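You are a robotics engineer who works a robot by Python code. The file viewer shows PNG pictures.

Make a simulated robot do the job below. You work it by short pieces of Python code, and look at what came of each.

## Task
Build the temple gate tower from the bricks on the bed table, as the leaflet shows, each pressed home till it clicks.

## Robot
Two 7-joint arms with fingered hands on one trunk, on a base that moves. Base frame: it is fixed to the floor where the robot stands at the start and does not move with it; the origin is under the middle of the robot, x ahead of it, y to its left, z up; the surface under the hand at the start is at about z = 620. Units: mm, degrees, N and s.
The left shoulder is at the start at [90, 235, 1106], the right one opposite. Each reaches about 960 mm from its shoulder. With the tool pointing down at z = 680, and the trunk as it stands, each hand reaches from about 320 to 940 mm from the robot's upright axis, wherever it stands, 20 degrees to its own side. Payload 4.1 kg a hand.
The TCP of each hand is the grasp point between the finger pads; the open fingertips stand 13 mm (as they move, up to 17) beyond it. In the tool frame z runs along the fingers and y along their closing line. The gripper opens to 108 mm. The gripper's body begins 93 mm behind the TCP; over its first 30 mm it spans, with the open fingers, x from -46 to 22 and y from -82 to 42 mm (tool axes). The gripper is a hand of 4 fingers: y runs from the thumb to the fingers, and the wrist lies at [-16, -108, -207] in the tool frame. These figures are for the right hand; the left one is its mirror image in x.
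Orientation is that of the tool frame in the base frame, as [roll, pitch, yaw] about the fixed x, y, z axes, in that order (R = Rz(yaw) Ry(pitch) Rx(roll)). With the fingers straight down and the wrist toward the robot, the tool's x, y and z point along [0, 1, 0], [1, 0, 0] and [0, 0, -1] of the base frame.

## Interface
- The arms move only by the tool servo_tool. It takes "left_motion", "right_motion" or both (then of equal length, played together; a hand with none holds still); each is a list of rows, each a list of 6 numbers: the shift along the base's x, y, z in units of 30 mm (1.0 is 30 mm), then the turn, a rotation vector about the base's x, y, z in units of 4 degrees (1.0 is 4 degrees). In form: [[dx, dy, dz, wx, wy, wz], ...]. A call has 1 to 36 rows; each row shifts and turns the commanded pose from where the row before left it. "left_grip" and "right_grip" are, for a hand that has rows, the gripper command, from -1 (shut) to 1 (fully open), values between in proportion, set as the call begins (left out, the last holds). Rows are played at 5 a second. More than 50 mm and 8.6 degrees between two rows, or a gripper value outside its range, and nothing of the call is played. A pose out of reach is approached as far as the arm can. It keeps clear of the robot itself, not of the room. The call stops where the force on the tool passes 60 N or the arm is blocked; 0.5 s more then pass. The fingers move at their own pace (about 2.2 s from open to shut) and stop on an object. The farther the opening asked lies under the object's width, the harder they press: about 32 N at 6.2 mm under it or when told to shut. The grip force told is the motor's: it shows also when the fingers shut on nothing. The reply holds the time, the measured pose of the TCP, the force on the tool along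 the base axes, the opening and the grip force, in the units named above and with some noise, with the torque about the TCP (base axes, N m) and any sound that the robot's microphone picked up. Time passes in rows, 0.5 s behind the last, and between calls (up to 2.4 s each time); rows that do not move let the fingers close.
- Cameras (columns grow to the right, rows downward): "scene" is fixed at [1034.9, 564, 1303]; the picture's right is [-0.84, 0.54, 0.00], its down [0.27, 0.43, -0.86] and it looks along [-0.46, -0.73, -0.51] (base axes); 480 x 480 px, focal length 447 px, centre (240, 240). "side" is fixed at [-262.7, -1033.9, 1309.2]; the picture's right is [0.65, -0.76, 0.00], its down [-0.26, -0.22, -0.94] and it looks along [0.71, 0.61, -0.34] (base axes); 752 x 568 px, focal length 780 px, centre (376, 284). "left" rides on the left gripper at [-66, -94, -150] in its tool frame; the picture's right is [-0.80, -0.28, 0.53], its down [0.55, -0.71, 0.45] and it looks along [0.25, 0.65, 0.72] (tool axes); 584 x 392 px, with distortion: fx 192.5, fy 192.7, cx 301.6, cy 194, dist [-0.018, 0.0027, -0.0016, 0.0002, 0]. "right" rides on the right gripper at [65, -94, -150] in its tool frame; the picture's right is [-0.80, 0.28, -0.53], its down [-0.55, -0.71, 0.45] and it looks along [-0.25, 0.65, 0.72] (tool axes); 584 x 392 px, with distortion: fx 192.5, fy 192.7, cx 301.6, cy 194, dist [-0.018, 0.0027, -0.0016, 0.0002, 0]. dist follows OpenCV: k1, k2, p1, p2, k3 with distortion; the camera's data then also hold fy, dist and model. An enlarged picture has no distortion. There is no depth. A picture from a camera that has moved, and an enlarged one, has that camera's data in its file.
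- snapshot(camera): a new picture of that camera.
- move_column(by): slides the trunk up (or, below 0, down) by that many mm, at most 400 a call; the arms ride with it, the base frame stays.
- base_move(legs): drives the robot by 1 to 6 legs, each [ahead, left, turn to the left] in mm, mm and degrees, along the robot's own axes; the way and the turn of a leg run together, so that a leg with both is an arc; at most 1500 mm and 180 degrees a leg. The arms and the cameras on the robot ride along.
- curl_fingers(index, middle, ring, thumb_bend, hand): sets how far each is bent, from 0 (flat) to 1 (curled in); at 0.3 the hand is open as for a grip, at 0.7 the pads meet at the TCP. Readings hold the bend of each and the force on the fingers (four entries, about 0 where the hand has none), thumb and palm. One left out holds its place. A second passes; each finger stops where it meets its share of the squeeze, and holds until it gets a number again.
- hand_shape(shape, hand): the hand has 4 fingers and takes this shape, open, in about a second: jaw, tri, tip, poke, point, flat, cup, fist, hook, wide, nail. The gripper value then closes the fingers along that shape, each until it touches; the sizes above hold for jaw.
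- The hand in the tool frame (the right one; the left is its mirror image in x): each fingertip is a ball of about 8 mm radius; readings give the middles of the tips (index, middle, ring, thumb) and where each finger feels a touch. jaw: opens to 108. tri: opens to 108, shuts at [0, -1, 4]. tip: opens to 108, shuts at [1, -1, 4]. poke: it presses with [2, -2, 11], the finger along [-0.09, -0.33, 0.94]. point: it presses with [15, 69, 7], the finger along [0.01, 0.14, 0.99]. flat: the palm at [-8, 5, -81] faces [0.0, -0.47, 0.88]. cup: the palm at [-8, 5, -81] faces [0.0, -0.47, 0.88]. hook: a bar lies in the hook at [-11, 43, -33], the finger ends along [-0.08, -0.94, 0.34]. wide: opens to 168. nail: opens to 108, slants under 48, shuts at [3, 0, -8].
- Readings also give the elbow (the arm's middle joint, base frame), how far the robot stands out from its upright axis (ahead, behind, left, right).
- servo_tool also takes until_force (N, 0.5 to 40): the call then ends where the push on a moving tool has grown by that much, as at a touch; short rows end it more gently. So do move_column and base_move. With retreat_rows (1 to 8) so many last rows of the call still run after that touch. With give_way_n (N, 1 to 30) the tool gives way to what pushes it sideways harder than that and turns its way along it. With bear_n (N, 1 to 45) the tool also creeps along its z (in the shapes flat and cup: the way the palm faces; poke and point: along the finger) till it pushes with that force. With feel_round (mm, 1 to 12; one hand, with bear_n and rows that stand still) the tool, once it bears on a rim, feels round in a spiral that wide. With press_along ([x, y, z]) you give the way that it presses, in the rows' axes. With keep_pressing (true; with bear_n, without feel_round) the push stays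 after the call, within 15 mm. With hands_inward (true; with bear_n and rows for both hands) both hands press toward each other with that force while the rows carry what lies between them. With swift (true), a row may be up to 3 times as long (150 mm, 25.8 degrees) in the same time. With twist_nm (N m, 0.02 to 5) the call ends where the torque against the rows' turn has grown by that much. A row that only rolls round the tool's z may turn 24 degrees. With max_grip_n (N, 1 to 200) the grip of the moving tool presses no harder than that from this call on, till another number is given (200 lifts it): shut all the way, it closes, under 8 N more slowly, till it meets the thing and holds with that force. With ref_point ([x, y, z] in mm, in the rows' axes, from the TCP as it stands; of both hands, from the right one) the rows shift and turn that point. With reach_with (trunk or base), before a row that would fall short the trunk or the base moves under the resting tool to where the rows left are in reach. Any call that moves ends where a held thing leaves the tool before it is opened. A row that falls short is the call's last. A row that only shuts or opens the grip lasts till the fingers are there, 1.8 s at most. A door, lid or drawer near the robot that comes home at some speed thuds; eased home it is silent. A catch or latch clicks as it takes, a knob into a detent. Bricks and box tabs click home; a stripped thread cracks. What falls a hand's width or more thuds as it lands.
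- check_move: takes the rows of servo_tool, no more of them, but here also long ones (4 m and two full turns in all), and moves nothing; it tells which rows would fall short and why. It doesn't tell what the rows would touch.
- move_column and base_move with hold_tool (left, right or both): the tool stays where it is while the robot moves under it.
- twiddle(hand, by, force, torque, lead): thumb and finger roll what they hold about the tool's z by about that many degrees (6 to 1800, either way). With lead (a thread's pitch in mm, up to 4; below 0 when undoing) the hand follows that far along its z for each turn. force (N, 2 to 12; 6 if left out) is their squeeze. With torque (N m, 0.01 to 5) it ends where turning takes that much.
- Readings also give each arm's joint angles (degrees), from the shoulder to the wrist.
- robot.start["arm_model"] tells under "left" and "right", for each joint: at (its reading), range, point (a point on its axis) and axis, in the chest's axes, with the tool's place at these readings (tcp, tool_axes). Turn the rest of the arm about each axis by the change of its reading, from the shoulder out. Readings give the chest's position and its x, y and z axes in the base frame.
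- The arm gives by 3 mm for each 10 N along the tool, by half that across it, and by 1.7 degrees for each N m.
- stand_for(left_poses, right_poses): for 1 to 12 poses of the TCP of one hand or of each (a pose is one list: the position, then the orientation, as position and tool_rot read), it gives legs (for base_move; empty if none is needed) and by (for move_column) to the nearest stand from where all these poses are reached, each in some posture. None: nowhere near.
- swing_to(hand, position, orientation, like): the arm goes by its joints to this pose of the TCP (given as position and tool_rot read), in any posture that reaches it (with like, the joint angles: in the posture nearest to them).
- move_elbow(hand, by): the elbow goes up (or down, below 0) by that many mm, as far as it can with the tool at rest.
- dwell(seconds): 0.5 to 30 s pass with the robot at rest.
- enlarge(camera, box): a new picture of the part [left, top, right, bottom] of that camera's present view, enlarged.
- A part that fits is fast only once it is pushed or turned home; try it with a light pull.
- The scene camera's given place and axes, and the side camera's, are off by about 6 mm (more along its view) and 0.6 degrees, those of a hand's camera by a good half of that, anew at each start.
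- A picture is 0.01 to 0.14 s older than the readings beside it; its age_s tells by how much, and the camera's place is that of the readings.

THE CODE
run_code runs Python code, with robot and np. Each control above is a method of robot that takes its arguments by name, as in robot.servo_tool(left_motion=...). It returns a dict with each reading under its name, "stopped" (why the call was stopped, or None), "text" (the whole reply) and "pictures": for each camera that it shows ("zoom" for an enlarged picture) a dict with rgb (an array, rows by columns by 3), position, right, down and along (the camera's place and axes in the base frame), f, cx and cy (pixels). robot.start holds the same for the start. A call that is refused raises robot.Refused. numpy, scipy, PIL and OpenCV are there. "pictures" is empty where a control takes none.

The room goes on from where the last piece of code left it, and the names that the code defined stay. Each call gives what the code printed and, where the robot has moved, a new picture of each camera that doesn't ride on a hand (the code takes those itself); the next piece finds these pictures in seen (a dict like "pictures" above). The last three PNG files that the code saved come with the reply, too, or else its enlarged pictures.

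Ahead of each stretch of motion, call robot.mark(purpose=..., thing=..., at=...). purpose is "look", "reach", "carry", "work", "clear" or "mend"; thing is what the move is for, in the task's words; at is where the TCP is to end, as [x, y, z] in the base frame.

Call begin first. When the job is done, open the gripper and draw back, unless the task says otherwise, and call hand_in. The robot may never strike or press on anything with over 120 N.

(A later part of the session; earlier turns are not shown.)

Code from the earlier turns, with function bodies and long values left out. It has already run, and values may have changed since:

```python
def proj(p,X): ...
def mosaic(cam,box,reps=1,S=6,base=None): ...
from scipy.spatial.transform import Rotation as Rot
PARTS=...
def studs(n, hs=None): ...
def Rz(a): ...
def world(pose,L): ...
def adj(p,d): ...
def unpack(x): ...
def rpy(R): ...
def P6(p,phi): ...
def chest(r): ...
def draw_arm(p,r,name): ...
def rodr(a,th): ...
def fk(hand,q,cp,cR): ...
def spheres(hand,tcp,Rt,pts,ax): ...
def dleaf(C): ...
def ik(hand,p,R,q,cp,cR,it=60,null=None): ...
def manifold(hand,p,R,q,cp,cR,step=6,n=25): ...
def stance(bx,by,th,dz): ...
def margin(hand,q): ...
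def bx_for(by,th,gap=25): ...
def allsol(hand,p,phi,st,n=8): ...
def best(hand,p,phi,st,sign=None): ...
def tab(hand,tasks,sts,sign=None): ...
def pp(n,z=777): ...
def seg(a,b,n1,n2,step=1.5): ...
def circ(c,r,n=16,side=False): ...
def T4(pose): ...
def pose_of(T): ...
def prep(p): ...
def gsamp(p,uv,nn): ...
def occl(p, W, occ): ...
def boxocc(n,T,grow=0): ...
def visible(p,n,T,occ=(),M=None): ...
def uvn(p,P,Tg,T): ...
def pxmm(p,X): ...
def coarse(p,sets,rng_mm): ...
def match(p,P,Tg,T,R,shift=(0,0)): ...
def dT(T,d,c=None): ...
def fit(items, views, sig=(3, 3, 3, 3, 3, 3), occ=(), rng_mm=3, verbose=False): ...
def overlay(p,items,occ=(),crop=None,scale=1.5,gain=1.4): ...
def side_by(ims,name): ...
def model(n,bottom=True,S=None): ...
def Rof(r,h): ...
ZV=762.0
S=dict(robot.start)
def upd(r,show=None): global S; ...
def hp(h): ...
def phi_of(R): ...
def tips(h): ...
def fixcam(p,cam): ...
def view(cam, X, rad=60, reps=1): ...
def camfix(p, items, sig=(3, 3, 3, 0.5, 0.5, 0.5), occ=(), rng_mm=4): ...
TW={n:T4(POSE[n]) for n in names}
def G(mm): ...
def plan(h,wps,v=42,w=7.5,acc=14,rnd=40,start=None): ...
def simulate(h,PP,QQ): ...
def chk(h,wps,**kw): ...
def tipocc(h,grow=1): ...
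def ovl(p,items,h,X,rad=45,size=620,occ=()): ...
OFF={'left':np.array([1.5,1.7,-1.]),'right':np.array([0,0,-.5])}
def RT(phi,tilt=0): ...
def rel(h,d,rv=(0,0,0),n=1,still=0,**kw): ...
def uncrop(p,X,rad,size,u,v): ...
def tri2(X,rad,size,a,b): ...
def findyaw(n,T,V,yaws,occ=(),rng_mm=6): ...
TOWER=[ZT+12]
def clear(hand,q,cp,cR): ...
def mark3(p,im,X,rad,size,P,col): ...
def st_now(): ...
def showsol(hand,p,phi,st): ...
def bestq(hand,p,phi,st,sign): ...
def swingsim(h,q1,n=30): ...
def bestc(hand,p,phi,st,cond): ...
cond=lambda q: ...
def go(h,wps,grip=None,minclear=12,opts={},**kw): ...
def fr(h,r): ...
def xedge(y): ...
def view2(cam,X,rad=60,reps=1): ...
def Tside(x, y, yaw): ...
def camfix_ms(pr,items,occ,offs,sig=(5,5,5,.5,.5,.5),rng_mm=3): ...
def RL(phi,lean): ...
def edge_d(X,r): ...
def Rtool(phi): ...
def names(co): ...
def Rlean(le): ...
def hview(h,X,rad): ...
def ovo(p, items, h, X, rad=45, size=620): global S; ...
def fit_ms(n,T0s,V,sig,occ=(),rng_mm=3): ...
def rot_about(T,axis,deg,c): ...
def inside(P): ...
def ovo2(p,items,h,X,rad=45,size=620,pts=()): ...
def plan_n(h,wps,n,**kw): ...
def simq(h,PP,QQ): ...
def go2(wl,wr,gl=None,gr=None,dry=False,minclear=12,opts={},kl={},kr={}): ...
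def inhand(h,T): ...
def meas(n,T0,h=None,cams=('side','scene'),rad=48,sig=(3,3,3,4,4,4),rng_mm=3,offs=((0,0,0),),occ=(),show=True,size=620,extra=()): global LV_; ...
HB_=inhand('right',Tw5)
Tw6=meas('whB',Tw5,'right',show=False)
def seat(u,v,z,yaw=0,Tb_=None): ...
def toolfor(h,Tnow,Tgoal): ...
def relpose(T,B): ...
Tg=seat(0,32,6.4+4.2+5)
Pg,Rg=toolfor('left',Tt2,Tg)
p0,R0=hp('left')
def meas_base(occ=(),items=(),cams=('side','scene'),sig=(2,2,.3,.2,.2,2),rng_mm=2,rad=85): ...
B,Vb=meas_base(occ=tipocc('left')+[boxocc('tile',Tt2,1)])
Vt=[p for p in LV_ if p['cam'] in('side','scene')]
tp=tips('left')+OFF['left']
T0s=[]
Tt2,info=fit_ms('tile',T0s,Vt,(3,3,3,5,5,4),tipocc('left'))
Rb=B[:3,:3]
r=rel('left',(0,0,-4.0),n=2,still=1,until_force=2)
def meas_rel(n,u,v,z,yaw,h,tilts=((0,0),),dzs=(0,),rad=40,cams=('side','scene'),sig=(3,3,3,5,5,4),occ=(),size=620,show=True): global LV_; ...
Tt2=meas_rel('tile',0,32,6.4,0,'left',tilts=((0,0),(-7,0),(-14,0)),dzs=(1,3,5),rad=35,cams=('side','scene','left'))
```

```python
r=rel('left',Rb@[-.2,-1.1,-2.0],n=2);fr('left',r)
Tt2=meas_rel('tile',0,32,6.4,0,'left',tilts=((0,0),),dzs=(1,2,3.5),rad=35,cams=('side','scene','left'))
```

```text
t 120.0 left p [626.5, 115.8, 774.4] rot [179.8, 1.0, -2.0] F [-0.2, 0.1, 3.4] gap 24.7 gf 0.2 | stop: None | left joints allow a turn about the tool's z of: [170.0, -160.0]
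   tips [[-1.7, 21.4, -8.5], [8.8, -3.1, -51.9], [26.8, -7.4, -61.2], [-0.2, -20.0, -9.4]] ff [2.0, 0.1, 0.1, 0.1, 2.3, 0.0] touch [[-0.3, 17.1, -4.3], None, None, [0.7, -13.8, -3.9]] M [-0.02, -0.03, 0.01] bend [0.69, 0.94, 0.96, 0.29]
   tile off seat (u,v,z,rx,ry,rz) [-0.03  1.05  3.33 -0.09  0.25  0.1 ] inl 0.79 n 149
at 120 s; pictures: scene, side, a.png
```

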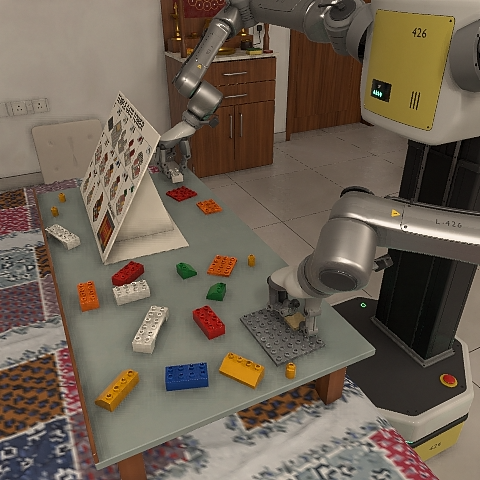

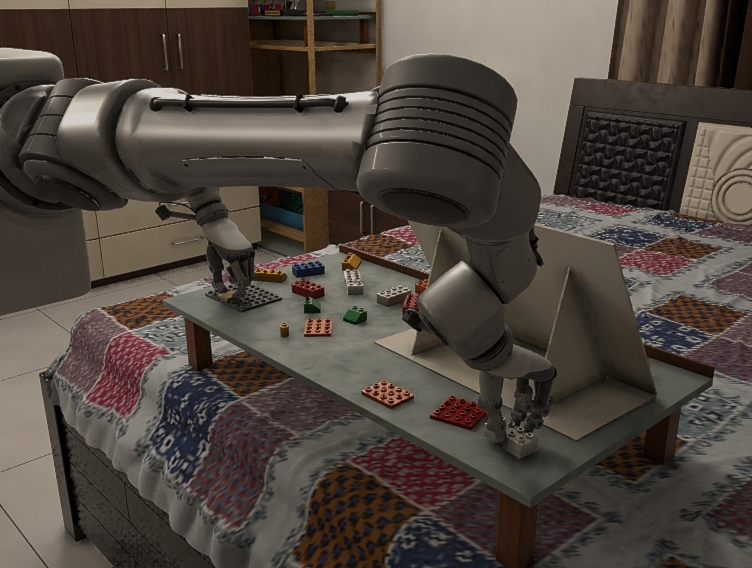

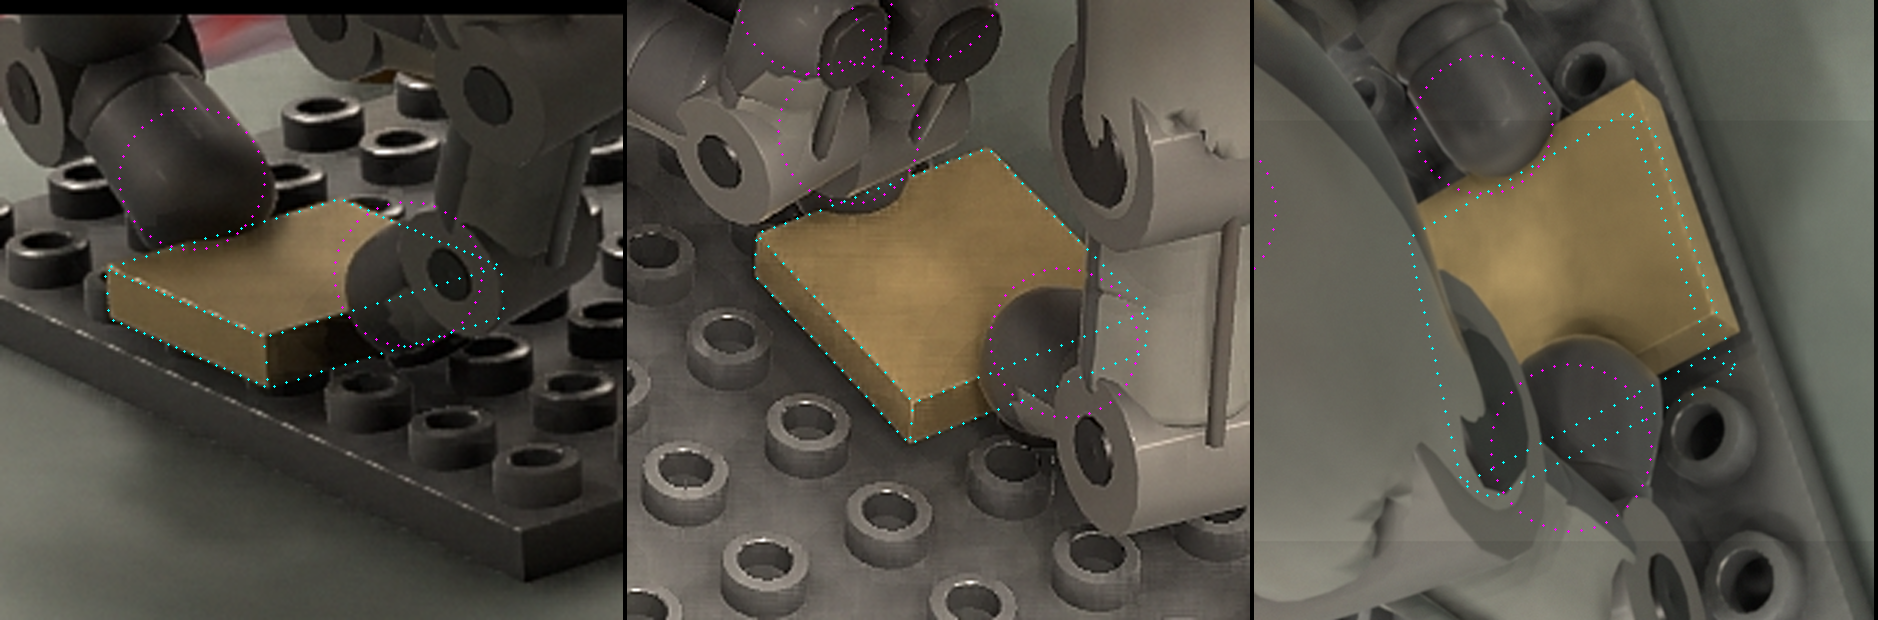

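```python
B,Vb=meas_base(occ=tipocc('left')+[boxocc('tile',Tt2,1)])
print(relpose(Tt2,B))
```

```text
base [659.41 113.99 761.96  84.93] d [-1.1   0.18 -0.    0.01 -0.02  0.03] inl 0.67 n 2471
[-0.09 31.94  9.74 -0.07  0.26  0.07]
at 120 s; pictures: 977_zoom.png, 978_zoom.png, 979_zoom.png
```

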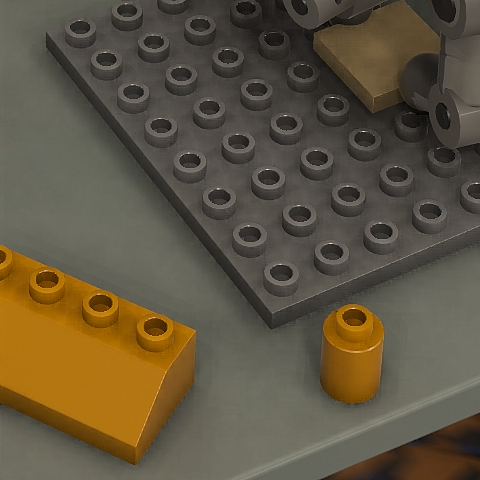

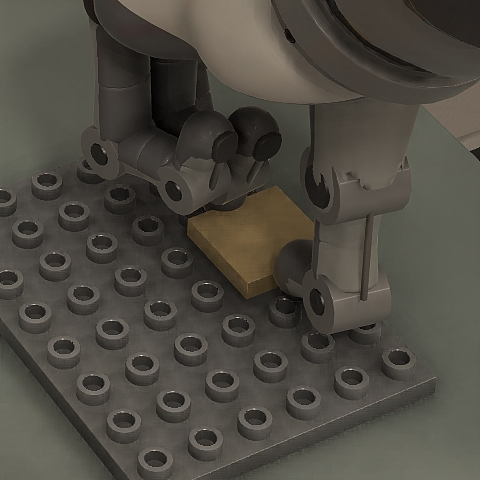

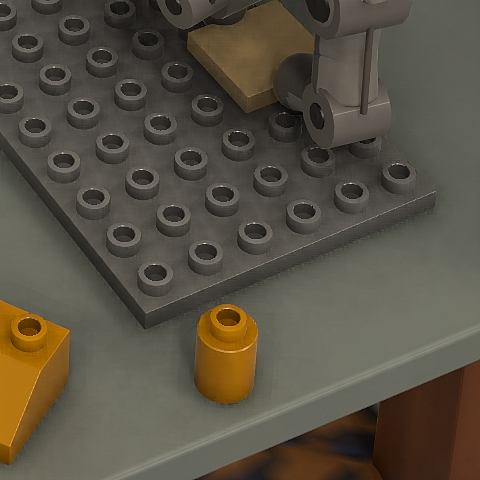

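```python
TW['base']=B;Rb=B[:3,:3]
robot.mark(purpose='work',thing='tile',at=[626.5,116,770])
r=rel('left',(0,0,-5),n=3,until_force=12);fr('left',r)
Tt2=meas_rel('tile',0,32,6.4,0,'left',tilts=((0,0),),dzs=(0,1.5,3.3),rad=35,cams=('side','scene','left'))
```

```text
t 121.1 left p [628.2, 116.2, 772.0] rot [179.7, 0.7, -2.1] F [-1.0, 0.5, 10.7] gap 26.0 gf 0.8 | stop: None | left joints allow a turn about the tool's z of: [170.0, -160.0]
   tips [[-1.7, 20.7, -8.0], [9.1, -5.2, -51.9], [26.8, -7.4, -61.2], [-0.2, -20.0, -9.4]] ff [6.2, 0.0, 0.0, 0.1, 9.3, 0.0] touch [[1.2, 19.9, -2.7], None, None, [2.5, -18.7, -3.4]] M [0.05, -0.02, -0.03] bend [0.69, 0.94, 0.96, 0.29]
   tile off seat (u,v,z,rx,ry,rz) [ 0.05 -0.2   3.3  -0.25  0.2  -0.08] inl 0.86 n 145
at 121 s; pictures: scene, side, a.png
```

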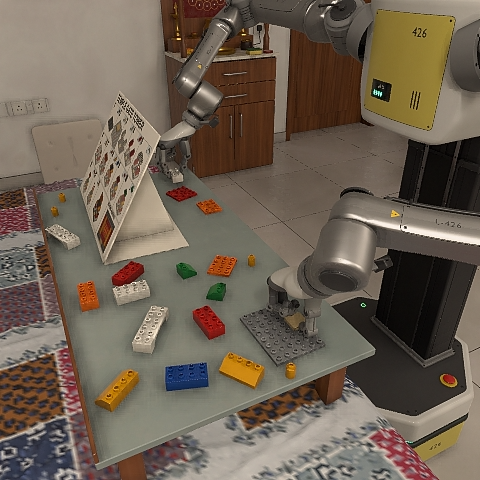

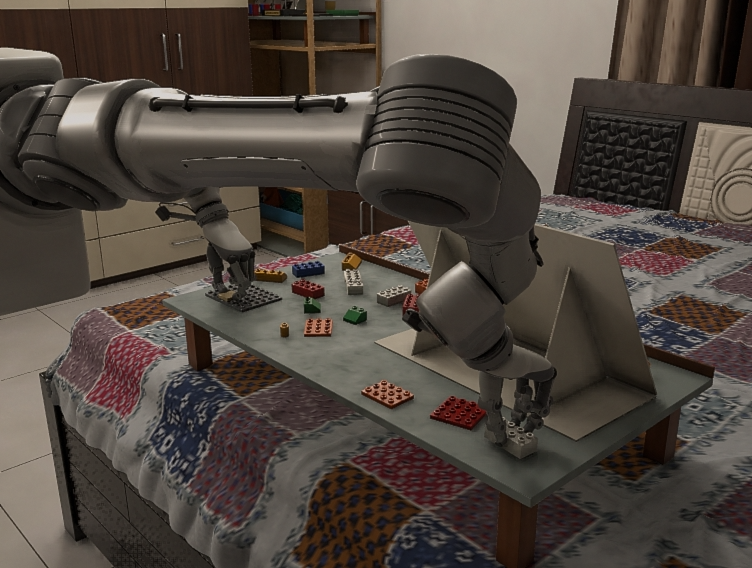

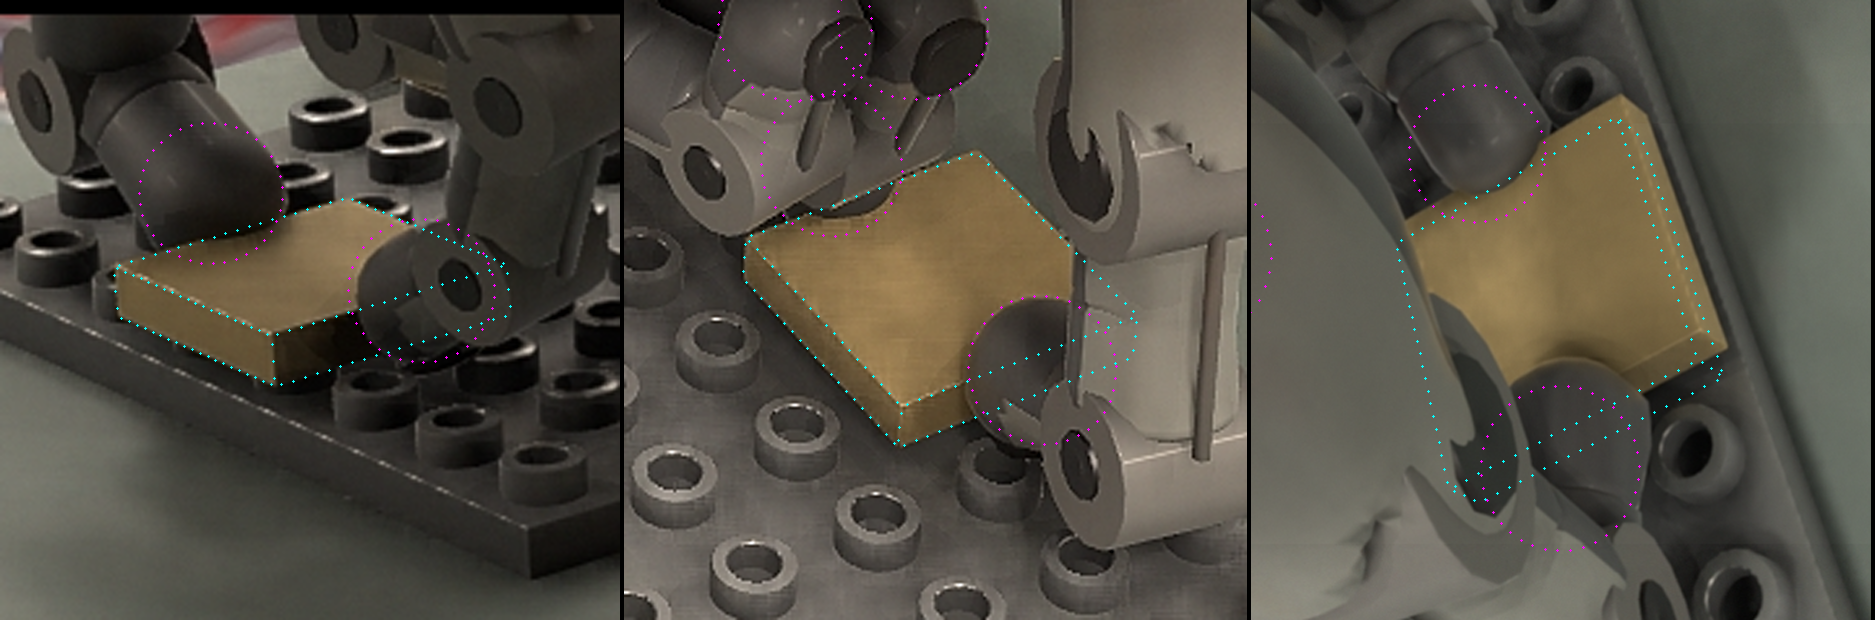

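```python
def rows_of(ds): return [[*(np.array(d_[:3],float)/30),*(np.array(d_[3:] if len(d_)>3 else (0,0,0),float)/4)] for d_ in ds]
def mv(h,ds,**kw): return upd(robot.servo_tool(**{h+'_motion':rows_of(ds)},**kw),h)
r=mv('left',[(0,0,3),(0,0,1),(0,0,5),(-1,0,6.5)],left_grip=G(33));fr('left',r)
Tt2=meas_rel('tile',0,32,6.4,0,'left',tilts=((0,0),),dzs=(0,3.3),rad=35)
print(((tips('left')+OFF['left']-Tt2[:3,3])@Tt2[:3,:3]).round(1))
```

```text
t 122.4 left p [626.0, 116.5, 784.5] rot [179.8, 1.0, -2.1] F [0.1, 0.0, -0.3] gap 34.1 gf 0.0 | stop: None | left joints allow a turn about the tool's z of: [170.0, -130.0]
   tips [[-0.8, 24.0, -8.5], [9.5, -4.2, -51.3], [27.5, -6.6, -59.5], [0.0, -24.0, -9.3]] ff [0.0, 0.0, 0.1, 0.0, 0.0, 0.0] touch None M [0.02, -0.02, -0.01] bend [0.65, 0.93, 0.95, 0.3]
   tile off seat (u,v,z,rx,ry,rz) [-0.09 -0.05  3.32  0.36  0.03 -0.14] inl 0.83 n 206
[[-22.9  -0.5  20.8]
 [  6.   -9.7  63.4]
 [  9.4 -27.6  71.4]
 [ 25.1   1.3  21.5]]
at 122 s; pictures: scene, side, a.png
```

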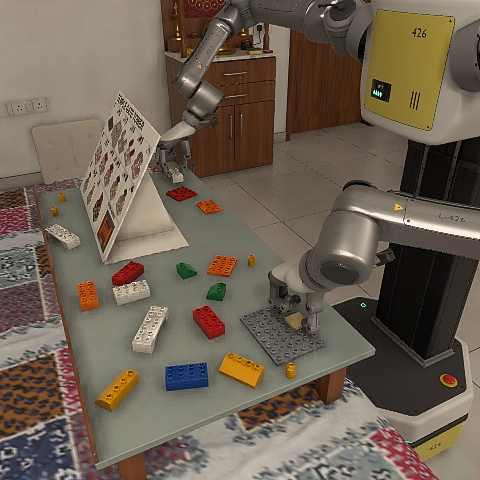

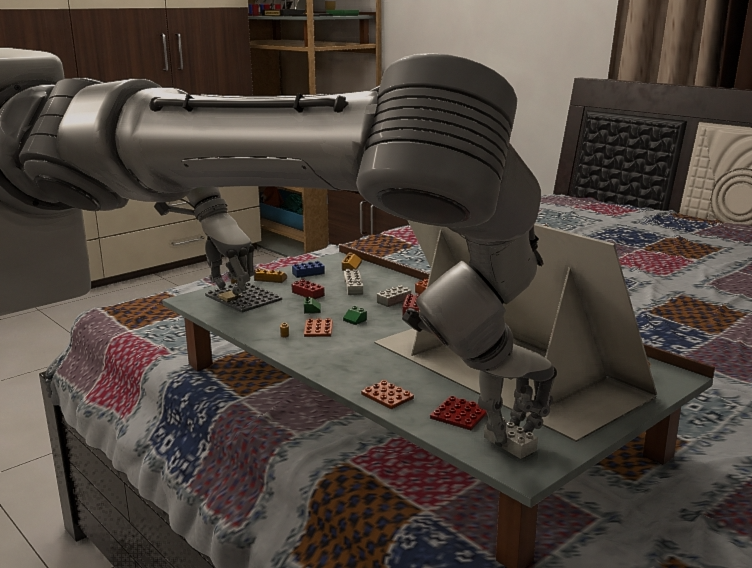

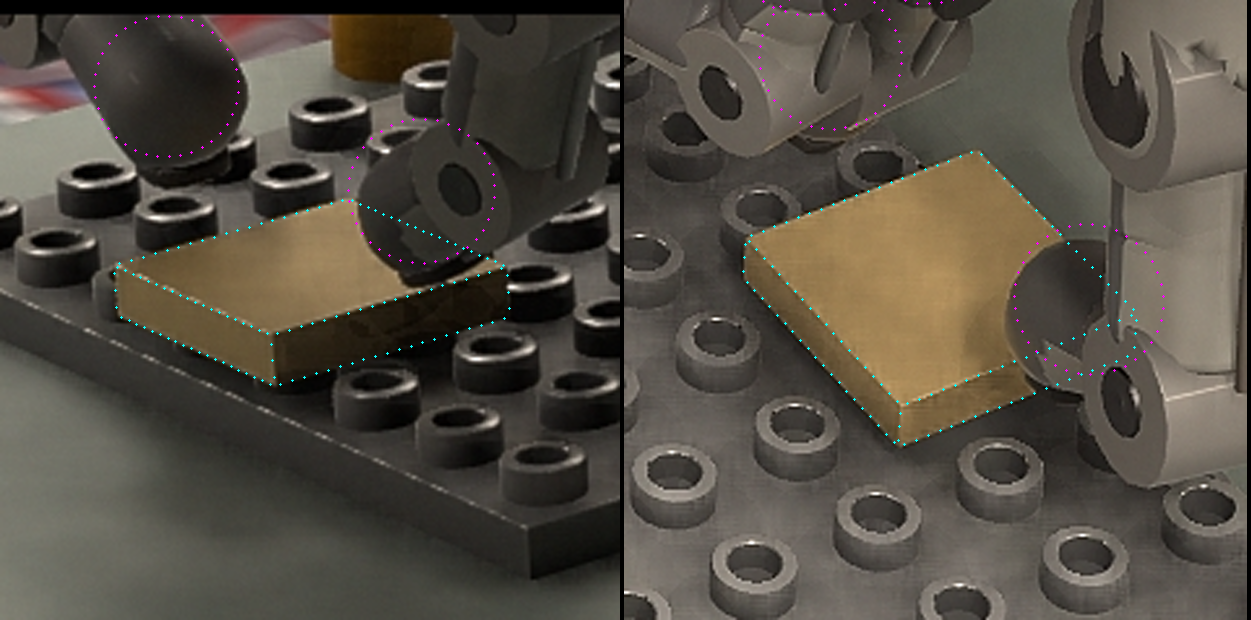

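```python
r=mv('left',[(0,-.5,0),(0,0,0),(0,0,-1),(0,0,-4),(0,0,-4),(0,0,-4),(0,0,-4),(0,0,-2)],left_grip=G(3),max_grip_n=200,until_force=22);fr('left',r);print('right',S['right_finger forces'],S['right_grip_force'])
print([l for l in r['text'].split('\n') if 'sound' in l or 'click' in l])
Tt2=meas_rel('tile',0,32,6.4,0,'left',tilts=((0,0),),dzs=(0,1.5,3.3),rad=35)
```

```text
t 125.5 left p [625.4, 116.0, 772.9] rot [179.8, 0.9, -2.0] F [0.3, 1.9, 18.1] gap 6.2 gf 20.7 | stop: None | left joints allow a turn about the tool's z of: [170.0, -160.0] heard: click
   tips [[-4.6, 3.4, -11.5], [8.7, -3.3, -55.0], [27.1, -6.7, -63.9], [-3.6, -6.3, -12.0]] ff [0.0, 0.0, 0.1, 0.0, 0.0, 0.1] touch None M [0.13, 0.12, 0.01] bend [0.75, 0.95, 0.97, 0.31]
right [10.8, 10.5, 0.0, 0.0, 21.3, 0.0] 19.9
['heard: click']
   tile off seat (u,v,z,rx,ry,rz) [-0.12 -0.12  0.26  0.77 -0.1   0.17] inl 0.66 n 172
at 126 s; pictures: scene, side, a.png
```

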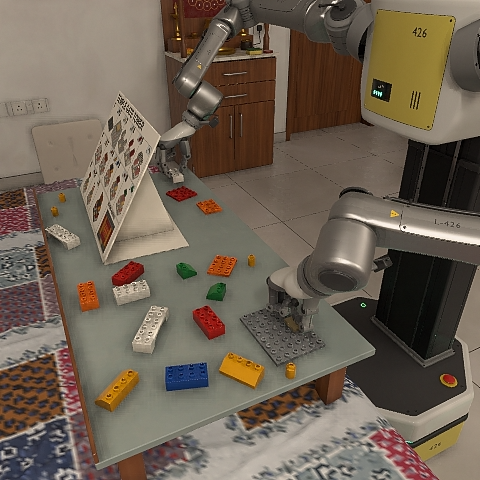

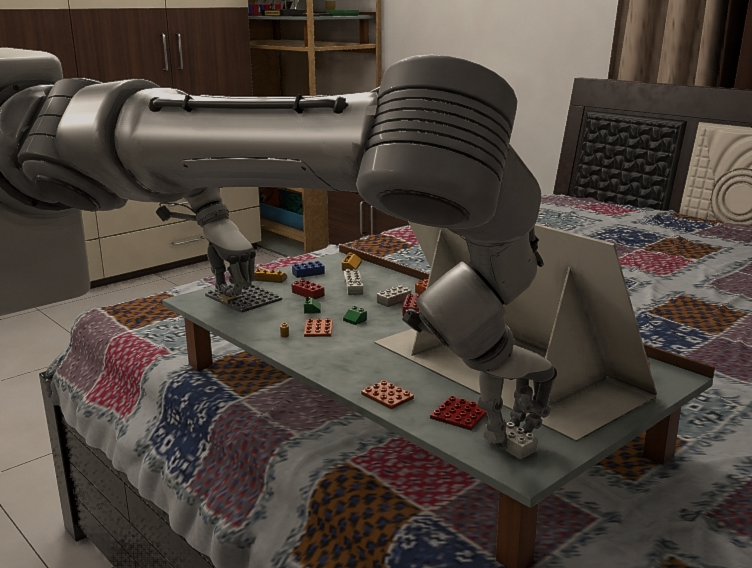

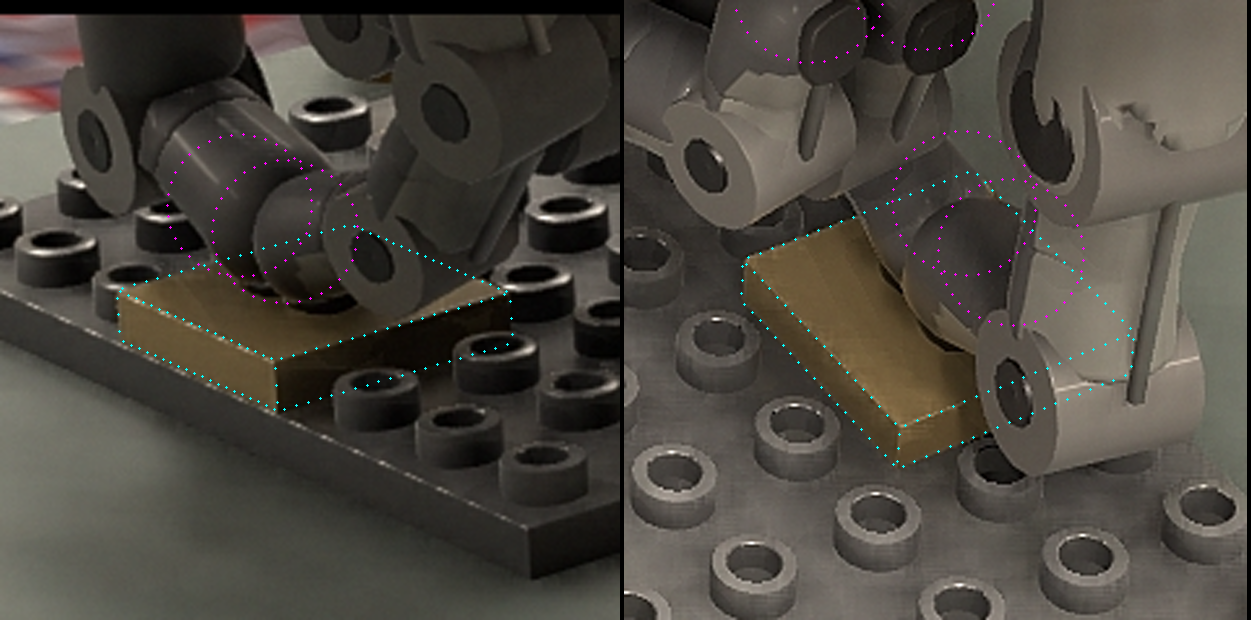

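```python
TW['tile']=seat(0,32,6.4);TOWER[0]=ZV+13
Tw6=meas('whB',Tw6,'right',show=False);print(relpose(inhand('right',Tw6),HB_))
st=st_now()
P=seat(-48,0,6.4+16)[:3,3]
for ph in(-95,85):
    print(ph);showsol('right',P,ph,st)
print(robot.stand_for(right_poses=[[*map(float,P),180,0,-5]])['text'])
print(robot.stand_for(right_poses=[[*map(float,P),180,0,175]])['text'])
```

```text
whB at [ 521.14 -583.07  768.04] rpy [ 0.9 -2.6 80.5] inl 0.57 n 449
   tips in part [[9.2, -16.6, 15.8], [-10.8, -17.8, 16.9], [-1.2, 17.2, 16.0]]
[ 3.93 -0.77 -4.4  -0.33 -2.14  0.18]
-95
85
 branch 26
    [ 40. -18. -25.  75.  33. -88. -42.] elbow [ 365. -190.  908.] clear 104
    [ 47.  -4. -44.  78.  51. -77. -28.] elbow [ 412. -268.  926.] clear 102
    [ 59.   7. -63.  81.  67. -60. -18.] elbow [ 462. -323.  987.] clear 116
    [ 74.  13. -84.  82.  81. -41. -11.] elbow [ 501. -335. 1075.] clear 99
    [  89.   12. -103.   82.  100.  -23.  -11.] elbow [ 518. -304. 1163.] clear 108
    [  98.    8. -113.   79.  126.  -15.  -26.] elbow [ 515. -262. 1211.] clear 116
    [ 103.    4. -118.   74.  153.  -15.  -48.] elbow [ 509. -231. 1230.] clear 116
 branch 4
    [ 112.   -9. -142.   60. -138.  -29.  -95.] elbow [ 477. -148. 1249.] clear 116
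    [ 111.   -7. -138.   61. -144.  -27.  -91.] elbow [ 482. -158. 1249.] clear 116
    [ 110.   -5. -135.   62. -151.  -25.  -88.] elbow [ 486. -167. 1248.] clear 116
    [ 109.   -4. -132.   63. -158.  -23.  -84.] elbow [ 490. -176. 1247.] clear 116
 branch 38
    [ 110.   -2. -143.   81.   76.   21.   42.] elbow [ 494. -191. 1253.] clear 116
    [ 101.    6. -133.   76.   35.   14.   70.] elbow [ 514. -253. 1216.] clear 90
    [  93.    9. -124.   68.   -6.   19.  102.] elbow [ 518. -284. 1179.] clear 60
    [  83.   11. -105.   60.  -46.   30.  126.] elbow [ 513. -311. 1124.] clear 42
    [ 69.  10. -75.  57. -83.  48. 136.] elbow [ 490. -322. 1044.] clear 50
    [  54.    1.  -42.   57. -116.   68.  133.] elbow [ 444. -292.  961.] clear 87
    [  43.  -15.  -10.   61. -148.   85.  119.] elbow [ 385. -215.  915.] clear 79
legs: [[0.0, 150.0, 0.0], [0.0, 0.0, 15.0]]
by: 0.0
legs: [[0.0, 0.0, 15.0]]
by: 0.0
at 126 s; pictures: scene, side, 1002_zoom.png, 1004_zoom.png
```

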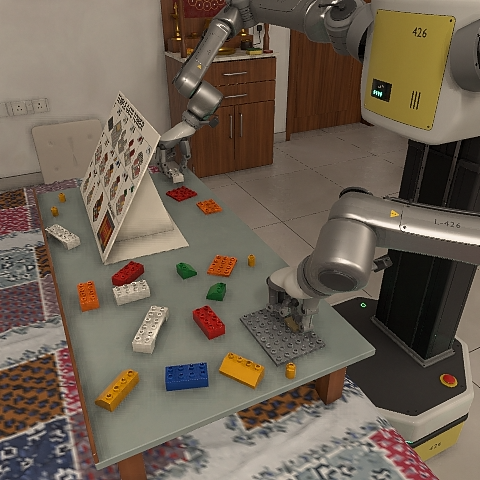

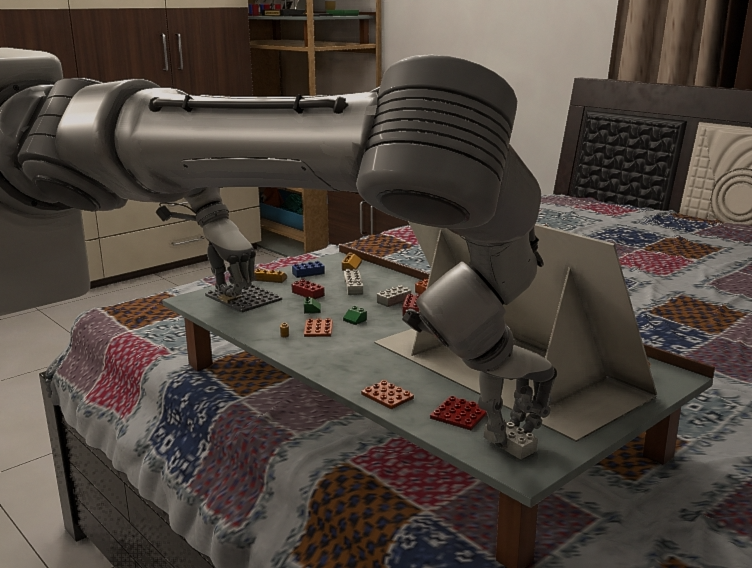

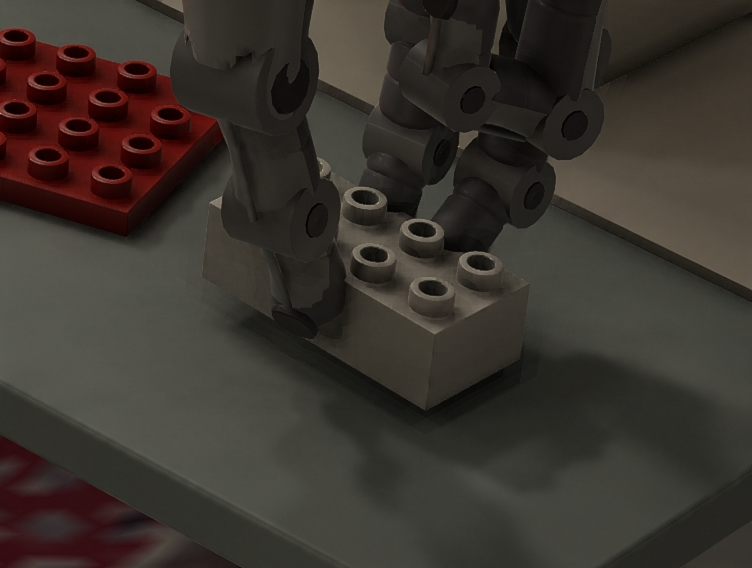

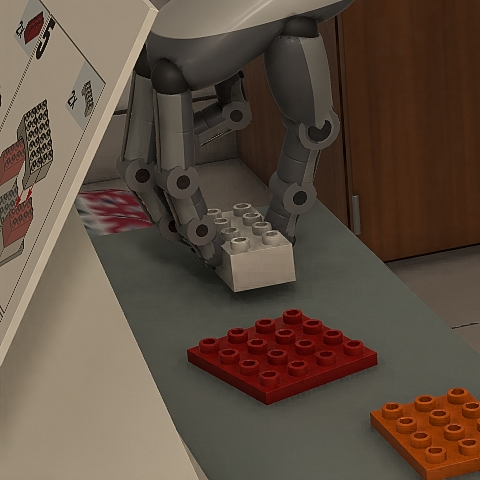

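```python
Vw=[p for p in LV_ if p['cam'] in('side','scene')]
Tw7,info=fit_ms('whB',[Tw6],Vw,(3,3,3,4,4,4),tipocc('right'));print(info,Tw7[:3,3],Rot.from_matrix(Tw7[:3,:3]).as_euler('xyz',degrees=True))
Tg=seat(-48,0,6.4+4.2+5,90);Pg,Rg=toolfor('right',Tw7,Tg);print(Pg,phi_of(Rg) if 'phi_of' in globals() else '')
pl,Rl=hp('left');pr_,Rr=hp('right')
wl=[(pl+[0,0,35],None),(np.array([735,255,850.]),RT(-97,2))]
wr=[(pr_+[0,10,40],None),(np.array([560,-260,845.]),RT(35,2)),(Pg+[-8,-25,32],Rg),(Pg,Rg)]
go2(wl,wr,dry=True)
rows,PP,QQ=plan('right',wr)
for s_ in simq('right',PP,QQ)[::2]: print(s_[0].round(),s_[1],round(s_[2]))
```

```text
{'n': 527, 'med': 0.11396038156749044, 'inl': 0.6934046345811051} [ 521.73 -582.6   767.81] [ 0.53 -3.43 81.28]
[655.1   66.46 798.89] 81.07615442987961
20 rows [('left', 104, True, 30, [42.0, 62.0, -32.0, 79.0, 108.0, -85.0, -74.0]), ('right', 29, False, 2, [69.0, 11.0, -72.0, 60.0, -90.0, 45.0, -170.0])] other 110
every row is in reach
left fingertips at the last pose, as now bent (base frame): [[731.0, 251.0, 853.0], [745.0, 259.0, 897.0], [763.0, 260.0, 905.0], [733.0, 261.0, 854.0]]
right fingertips at the last pose, as now bent (base frame): [[648.0, 83.0, 794.0], [667.0, 82.0, 796.0], [677.0, 56.0, 872.0
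[  52.   92.  -82.  112. -141.   33. -107.] True 77
[  55.   94.  -82.  115. -137.   36. -110.] True 81
[  59.   91.  -82.  120. -136.   38. -115.] True 82
[  62.   83.  -82.  122. -134.   40. -121.] True 113
[  66.   74.  -83.  122. -132.   41. -128.] True 93
[  71.   64.  -84.  119. -127.   41. -136.] True 87
[  76.   53.  -87.  111. -121.   37. -146.] True 76
[  81.   41.  -92.   99. -108.   31. -163.] True 41
[  80.   29.  -90.   85.  -90.   31. -170.] False 32
[  70.   15.  -72.   67.  -90.   46. -170.] False 35
[  69.   11.  -72.   60.  -90.   45. -170.] False 47
at 126 s; pictures: scene, side
```

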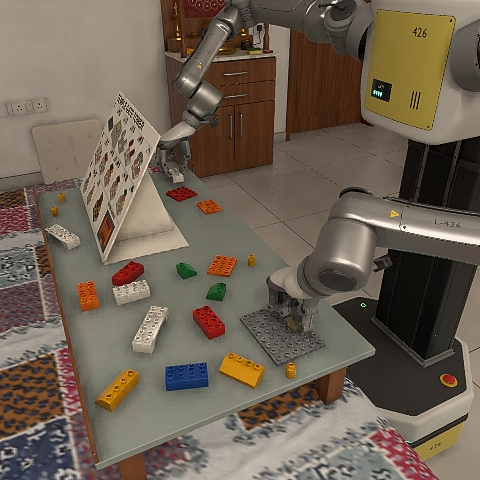

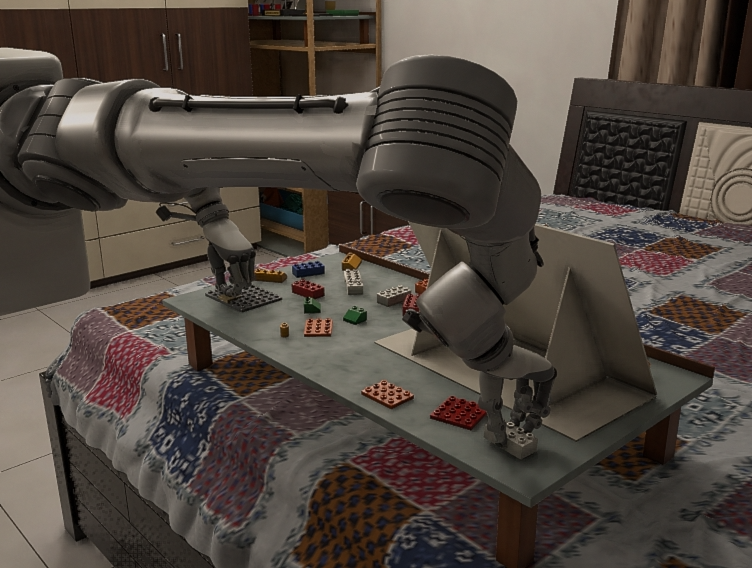

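```python
cp,cR=chest(S)
P1=pr_+[5,25,55];rows,PP,QQ=plan('right',[(P1,None)]);q1=simq('right',PP,QQ)[-1][0]
P2=Pg+[-5,-10,55]
Ms=allsol('right',P2,Rg,st,n=24)
for M in Ms:
    print('branch')
    for q in M[::max(1,len(M)//8)]:
        if abs(q[4]-q1[4])<70 and abs(q[6]-q1[6])<90:
            tr=[fk('right',q1+(q-q1)*f,cp,cR) for f in np.linspace(0,1,21)]
            print(q.round(),'margin',round(margin('right',q)),'clear',round(min(clear('right',q1+(q-q1)*f,cp,cR) for f in np.linspace(0,1,21))),'zmin',round(min(t[0][2] for t in tr)),[t[0].round().tolist() for t in tr[5:20:5]],'tilt',round(max(np.degrees(np.arccos(-t[1][2,2])) for t in tr)))
```

```text
branch
branch
branch
[ 124.   -5. -145.   71. -116.  -28. -109.] margin 2 clear -13 zmin 818 [[627.0, -355.0, 818.0], [660.0, -169.0, 824.0], [657.0, -35.0, 835.0]] tilt 20
[ 122.   -3. -141.   72. -122.  -25. -106.] margin 6 clear -13 zmin 821 [[632.0, -362.0, 821.0], [669.0, -174.0, 829.0], [663.0, -35.0, 841.0]] tilt 19
[ 121.   -1. -137.   73. -129.  -22. -103.] margin 10 clear -19 zmin 825 [[636.0, -368.0, 825.0], [676.0, -179.0, 834.0], [668.0, -36.0, 845.0]] tilt 19
[ 120.    1. -134.   74. -135.  -20.  -99.] margin 13 clear -19 zmin 828 [[640.0, -372.0, 828.0], [683.0, -184.0, 839.0], [673.0, -36.0, 850.0]] tilt 19
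[ 119.    2. -131.   75. -142.  -17.  -95.] margin 16 clear -16 zmin 830 [[643.0, -376.0, 831.0], [688.0, -187.0, 843.0], [677.0, -37.0, 854.0]] tilt 19
[ 118.    3. -129.   76. -149.  -15.  -90.] margin 15 clear -16 zmin 832 [[646.0, -380.0, 833.0], [693.0, -190.0, 847.0], [681.0, -37.0, 857.0]] tilt 20
[ 117.    4. -127.   77. -155.  -14.  -85.] margin 9 clear -15 zmin 834 [[649.0, -383.0, 836.0], [698.0, -192.0, 851.0], [683.0, -37.0, 860.0]] tilt 20
[ 116.    5. -125.   79. -162.  -12.  -80.] margin 2 clear -13 zmin 835 [[651.0, -385.0, 838.0], [701.0, -194.0, 854.0], [685.0, -36.0, 863.0]] tilt 21
at 126 s; pictures: none, as the robot has not moved
```

```python
for P1,ph1 in [((600,-40,850),10),((610,0,850),25),((620,20,850),35)]:
    wr=[(pr_+[0,10,40],None),(np.array([560,-260,845.]),RT((ph1-13)/2,2)),(np.array(P1,float),RT(ph1,2))]
    rows,PP,QQ=plan('right',wr);ss=simq('right',PP,QQ);q1=ss[-1][0];print(P1,ph1,len(rows),q1.round(),all(s_[1] for s_ in ss),round(min(s_[2] for s_ in ss)))
    for dz in(30,):
      for M in allsol('right',Pg+[0,0,dz],Rg,st,n=24):
        for q in M[::max(1,len(M)//4)]:
            if abs(q[4]-q1[4])<70 and abs(q[6]-q1[6])<90:
                tr=[fk('right',q1+(q-q1)*f,cp,cR) for f in np.linspace(0,1,21)]
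                print('  ',q.round(),'margin',round(margin('right',q)),'clear',round(min(clear('right',q1+(q-q1)*f,cp,cR) for f in np.linspace(0,1,21))),'zmin',round(min(t[0][2] for t in tr)),[t[0].round().tolist() for t in tr[5:20:5]],'tilt',round(max(np.degrees(np.arccos(-t[1][2,2])) for t in tr)))
```

```text
(600, -40, 850) 10 17 [  74.   24.  -75.  105. -142.   82. -100.] True 76
   [ 119.   -6. -142.   68. -121.  -25. -106.] margin 5 clear 97 zmin 771 [[582.0, 41.0, 807.0], [581.0, 73.0, 775.0], [609.0, 74.0, 777.0]] tilt 4
   [ 118.   -4. -139.   68. -128.  -23. -103.] margin 8 clear 104 zmin 781 [[591.0, 41.0, 813.0], [592.0, 77.0, 785.0], [615.0, 79.0, 785.0]] tilt 5
   [ 117.   -2. -135.   69. -135.  -20.  -99.] margin 12 clear 110 zmin 790 [[599.0, 41.0, 819.0], [603.0, 80.0, 794.0], [621.0, 84.0, 793.0]] tilt 8
   [ 116.   -1. -133.   71. -141.  -18.  -95.] margin 14 clear 115 zmin 799 [[607.0, 41.0, 824.0], [612.0, 84.0, 804.0], [627.0, 89.0, 800.0]] tilt 10
   [ 115.    0. -130.   72. -148.  -16.  -91.] margin 16 clear 119 zmin 807 [[613.0, 42.0, 830.0], [620.0, 87.0, 812.0], [631.0, 94.0, 807.0]] tilt 12
   [ 114.    1. -128.   73. -155.  -14.  -86.] margin 9 clear 124 zmin 814 [[619.0, 43.0, 835.0], [627.0, 91.0, 821.0], [635.0, 98.0, 814.0]] tilt 14
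   [ 114.    2. -126.   74. -161.  -12.  -81.] margin 3 clear 126 zmin 820 [[625.0, 43.0, 840.0], [634.0, 94.0, 829.0], [638.0, 103.0, 820.0]] tilt 17
(610, 0, 850) 25 18 [  76.   22.  -76.   99. -137.   69. -113.] True 76
   [ 119.   -6. -142.   68. -122.  -25. -106.] margin 5 clear 104 zmin 781 [[591.0, 67.0, 813.0], [589.0, 91.0, 785.0], [613.0, 84.0, 785.0]] tilt 6
   [ 118.   -4. -139.   69. -129.  -22. -103.] margin 8 clear 110 zmin 790 [[599.0, 67.0, 818.0], [600.0, 93.0, 794.0], [619.0, 88.0, 793.0]] tilt 7
   [ 117.   -2. -135.   70. -135.  -20.  -99.] margin 12 clear 116 zmin 798 [[607.0, 67.0, 824.0], [609.0, 96.0, 803.0], [624.0, 92.0, 800.0]] tilt 9
   [ 116.   -1. -132.   71. -142.  -18.  -95.] margin 15 clear 120 zmin 806 [[614.0, 67.0, 829.0], [617.0, 98.0, 811.0], [629.0, 96.0, 807.0]] tilt 11
   [ 115.    0. -130.   72. -149.  -16.  -90.] margin 15 clear 120 zmin 813 [[620.0, 67.0, 834.0], [625.0, 101.0, 819.0], [633.0, 100.0, 813.0]] tilt 13
   [ 114.    2. -128.   73. -155.  -14.  -85.] margin 9 clear 120 zmin 819 [[625.0, 67.0, 838.0], [631.0, 104.0, 826.0], [636.0, 104.0, 819.0]] tilt 15
   [ 113.    2. -126.   75. -162.  -12.  -80.] margin 2 clear 120 zmin 823 [[630.0, 68.0, 842.0], [636.0, 106.0, 833.0], [639.0, 107.0, 824.0]] tilt 17
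(620, 20, 850) 35 19 [  78.   21.  -78.   94. -132.   59. -125.] True 76
   [ 120.   -6. -143.   68. -121.  -26. -107.] margin 4 clear 109 zmin 788 [[601.0, 80.0, 817.0], [598.0, 100.0, 792.0], [618.0, 90.0, 791.0]] tilt 7
   [ 118.   -4. -139.   68. -127.  -23. -103.] margin 8 clear 112 zmin 796 [[609.0, 79.0, 822.0], [608.0, 101.0, 801.0], [623.0, 93.0, 798.0]] tilt 9
   [ 117.   -3. -136.   69. -134.  -20. -100.] margin 11 clear 112 zmin 804 [[616.0, 79.0, 827.0], [617.0, 103.0, 809.0], [628.0, 96.0, 805.0]] tilt 10
   [ 116.   -1. -133.   70. -141.  -18.  -96.] margin 14 clear 112 zmin 811 [[622.0, 78.0, 832.0], [624.0, 105.0, 816.0], [633.0, 99.0, 811.0]] tilt 12
   [ 115.    0. -130.   72. -147.  -16.  -91.] margin 17 clear 112 zmin 817 [[628.0, 78.0, 836.0], [631.0, 107.0, 823.0], [636.0, 102.0, 817.0]] tilt 14
   [ 114.    1. -128.   73. -154.  -14.  -86.] margin 10 clear 112 zmin 821 [[633.0, 78.0, 840.0], [637.0, 108.0, 829.0], [639.0, 105.0, 822.0]] tilt 15
   [ 114.    2. -126.   74. -161.  -13.  -81.] margin 3 clear 112 zmin 825 [[638.0, 78.0, 843.0], [642.0, 110.0, 835.0], [642.0, 108.0, 826.0]] tilt 17
at 126 s; pictures: none, as the robot has not moved
```

```python
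HB_=inhand('right',Tw7)
robot.mark(purpose='carry',thing='white 2x4 brick',at=[float(a) for a in Pg-[0,0,9]])
wl=[(pl+[0,0,35],None),(np.array([745,265,850.]),RT(-97,2))]
wr=[(pr_+[0,10,40],None),(np.array([560,-260,845.]),RT(11,2)),(np.array([620,20,850.]),RT(35,2))]
r=go2(wl,wr,gl=30)
def rpy_of(R): return [float(a) for a in Rot.from_matrix(R).as_euler('xyz',degrees=True)]
if not r['stopped']:
    r=upd(robot.swing_to(hand='right',position=[float(a) for a in Pg+[0,0,28]],orientation=rpy_of(Rg),like=[115,0,-130,72,-147,-16,-91]),'right');fr('right',r);print(S['right_joint angles'])
    if not r['stopped']:
        r=go('right',[(Pg+[0,0,3],Rg)],v=16,acc=10);fr('right',r)
Tw8=meas_rel('whB',-48,0,6.4,90,'right',tilts=((0,0),),dzs=(8,10,12,14),rad=50,cams=('side','scene','right'))
print(((tips('right')+OFF['right']-Tw8[:3,3])@Tw8[:3,:3]).round(1))
```

```text
19 rows [('left', 104, True, 29, [43.0, 61.0, -32.0, 75.0, 108.0, -86.0, -76.0]), ('right', 76, True, 17, [78.0, 21.0, -78.0, 94.0, -132.0, 59.0, -125.0])] other 188
t 130.6 left p [744.9, 264.0, 840.9] rot [178.0, 0.2, -7.1] F [1.2, -0.2, -1.0] gap 29.9 gf 0.0 | stop: None | left joints allow a turn about the tool's z of: [110.0, -220.0] right joints allow a turn about the tool's z of: [350.0, -30.0]
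t 130.6 right p [622.5, 20.6, 850.0] rot [177.9, 0.1, 124.9] F [0.4, 0.3, -0.3] gap 12.9 gf 20.5 | stop: None | left joints allow a turn about the tool's z of: [110.0, -220.0] right joints allow a turn about the tool's z of: [350.0, -30.0]
   err [0.1 1.  9.1] [-2.5 -0.6  0. ] [42.2, 61.0, -32.1, 76.5, 107.8, -85.3, -75.5] [78.7, 21.9, -77.9, 95.3, -132.2, 59.7, -123.1]
Traceback (most recent call last):
  File "code117", line 8, in <module>
    r=upd(robot.swing_to(hand='right',position=[float(a) for a in Pg+[0,0,28]],orientation=rpy_of(Rg),like=[115,0,-130,72,-147,-16,-91]),'right');fr('right',r);print(S['right_joint angles'])
          ~~~~~~~~~~~~~~^^^^^^^^^^^^^^^^^^^^^^^^^^^^^^^^^^^^^^^^^^^^^^^^^^^^^^^^^^^^^^^^^^^^^^^^^^^^^^^^^^^^^^^^^^^^^^^^^^^^^^^^^^^^^^^^
Refused: it found no way there; nothing moved
at 131 s; pictures: scene, side
```

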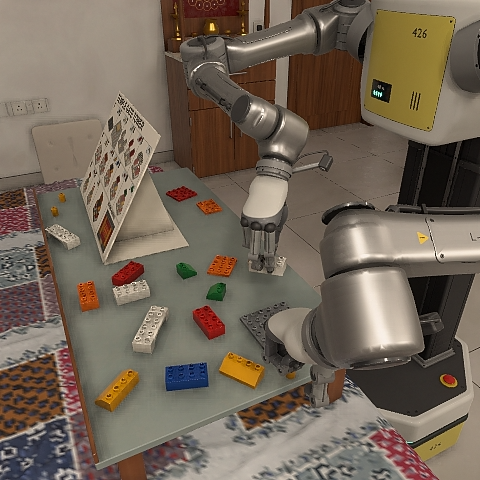

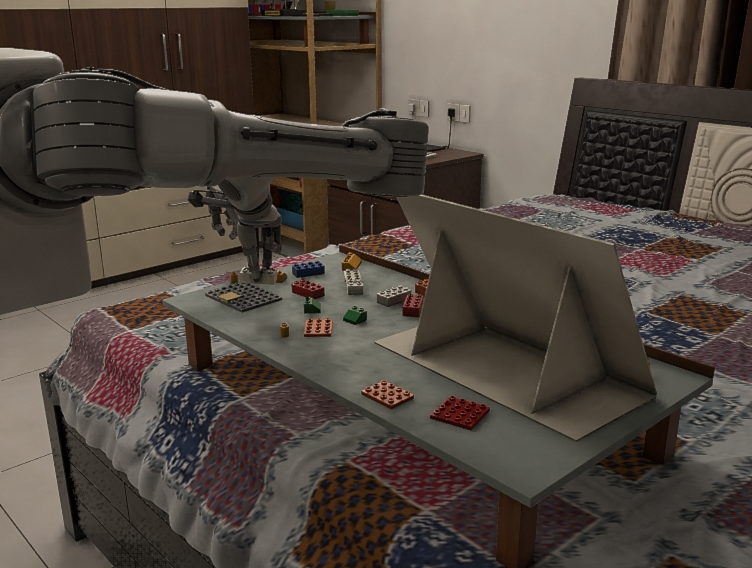

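```python
def predict(h,H):
    p,R=hp(h);T_=np.eye(4);T_[:3,:3]=R;T_[:3,3]=p+OFF[h];return T_@H
Tw8=meas('whB',predict('right',HB_),'right',cams=('side','scene','right'),offs=((0,0,0),(0,0,-2),(-2,0,-1),(2,0,-1)),rad=50)
Pg,Rg=toolfor('right',Tw8,seat(-48,0,6.4+4.2+5,90));print(Pg,phi_of(Rg))
rows,PP,QQ=plan('right',[(Pg+[0,0,25],Rg),(Pg,Rg)])
print(robot.check_move(right_motion=rows.tolist())['text'])
for s_ in simq('right',PP,QQ): print(s_[0].round(),s_[1],round(s_[2]))
print(S['right_elbow'])
```

```text
whB at [622.32  20.98 829.04] rpy [  0.7  -2.9 128.3] inl 0.77 n 511
   tips in part [[10.9, -16.2, 15.6], [-10.4, -16.7, 16.7], [0.6, 17.6, 15.9]]
[653.06  66.66 798.54] 81.63116078911033
every row is in reach
right fingertips at the last pose, as now bent (base frame): [[644.0, 82.0, 794.0], [664.0, 81.0, 795.0], [673.0, 56.0, 871.0], [650.0, 47.0, 794.0]]
[  79.   22.  -78.   94. -132.   59. -124.] True 111
[  79.   22.  -78.   93. -131.   57. -126.] True 109
[  79.   22.  -79.   92. -128.   54. -132.] True 103
[  79.   22.  -80.   89. -124.   48. -141.] True 92
[  79.   21.  -82.   85. -117.   43. -153.] True 80
[  79.   20.  -83.   80. -108.   38. -167.] True 67
[  85.   19.  -93.   76.  -90.   29. -170.] False 62
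[  76.   17.  -80.   70.  -90.   39. -170.] False 44
[  70.   13.  -72.   64.  -90.   46. -170.] False 40
[  69.   12.  -71.   62.  -90.   46. -170.] False 44
[  68.   11.  -71.   61.  -90.   46. -170.] False 46
[504.9, -384.0, 1125.9]
at 131 s; pictures: scene, side, a.png
```

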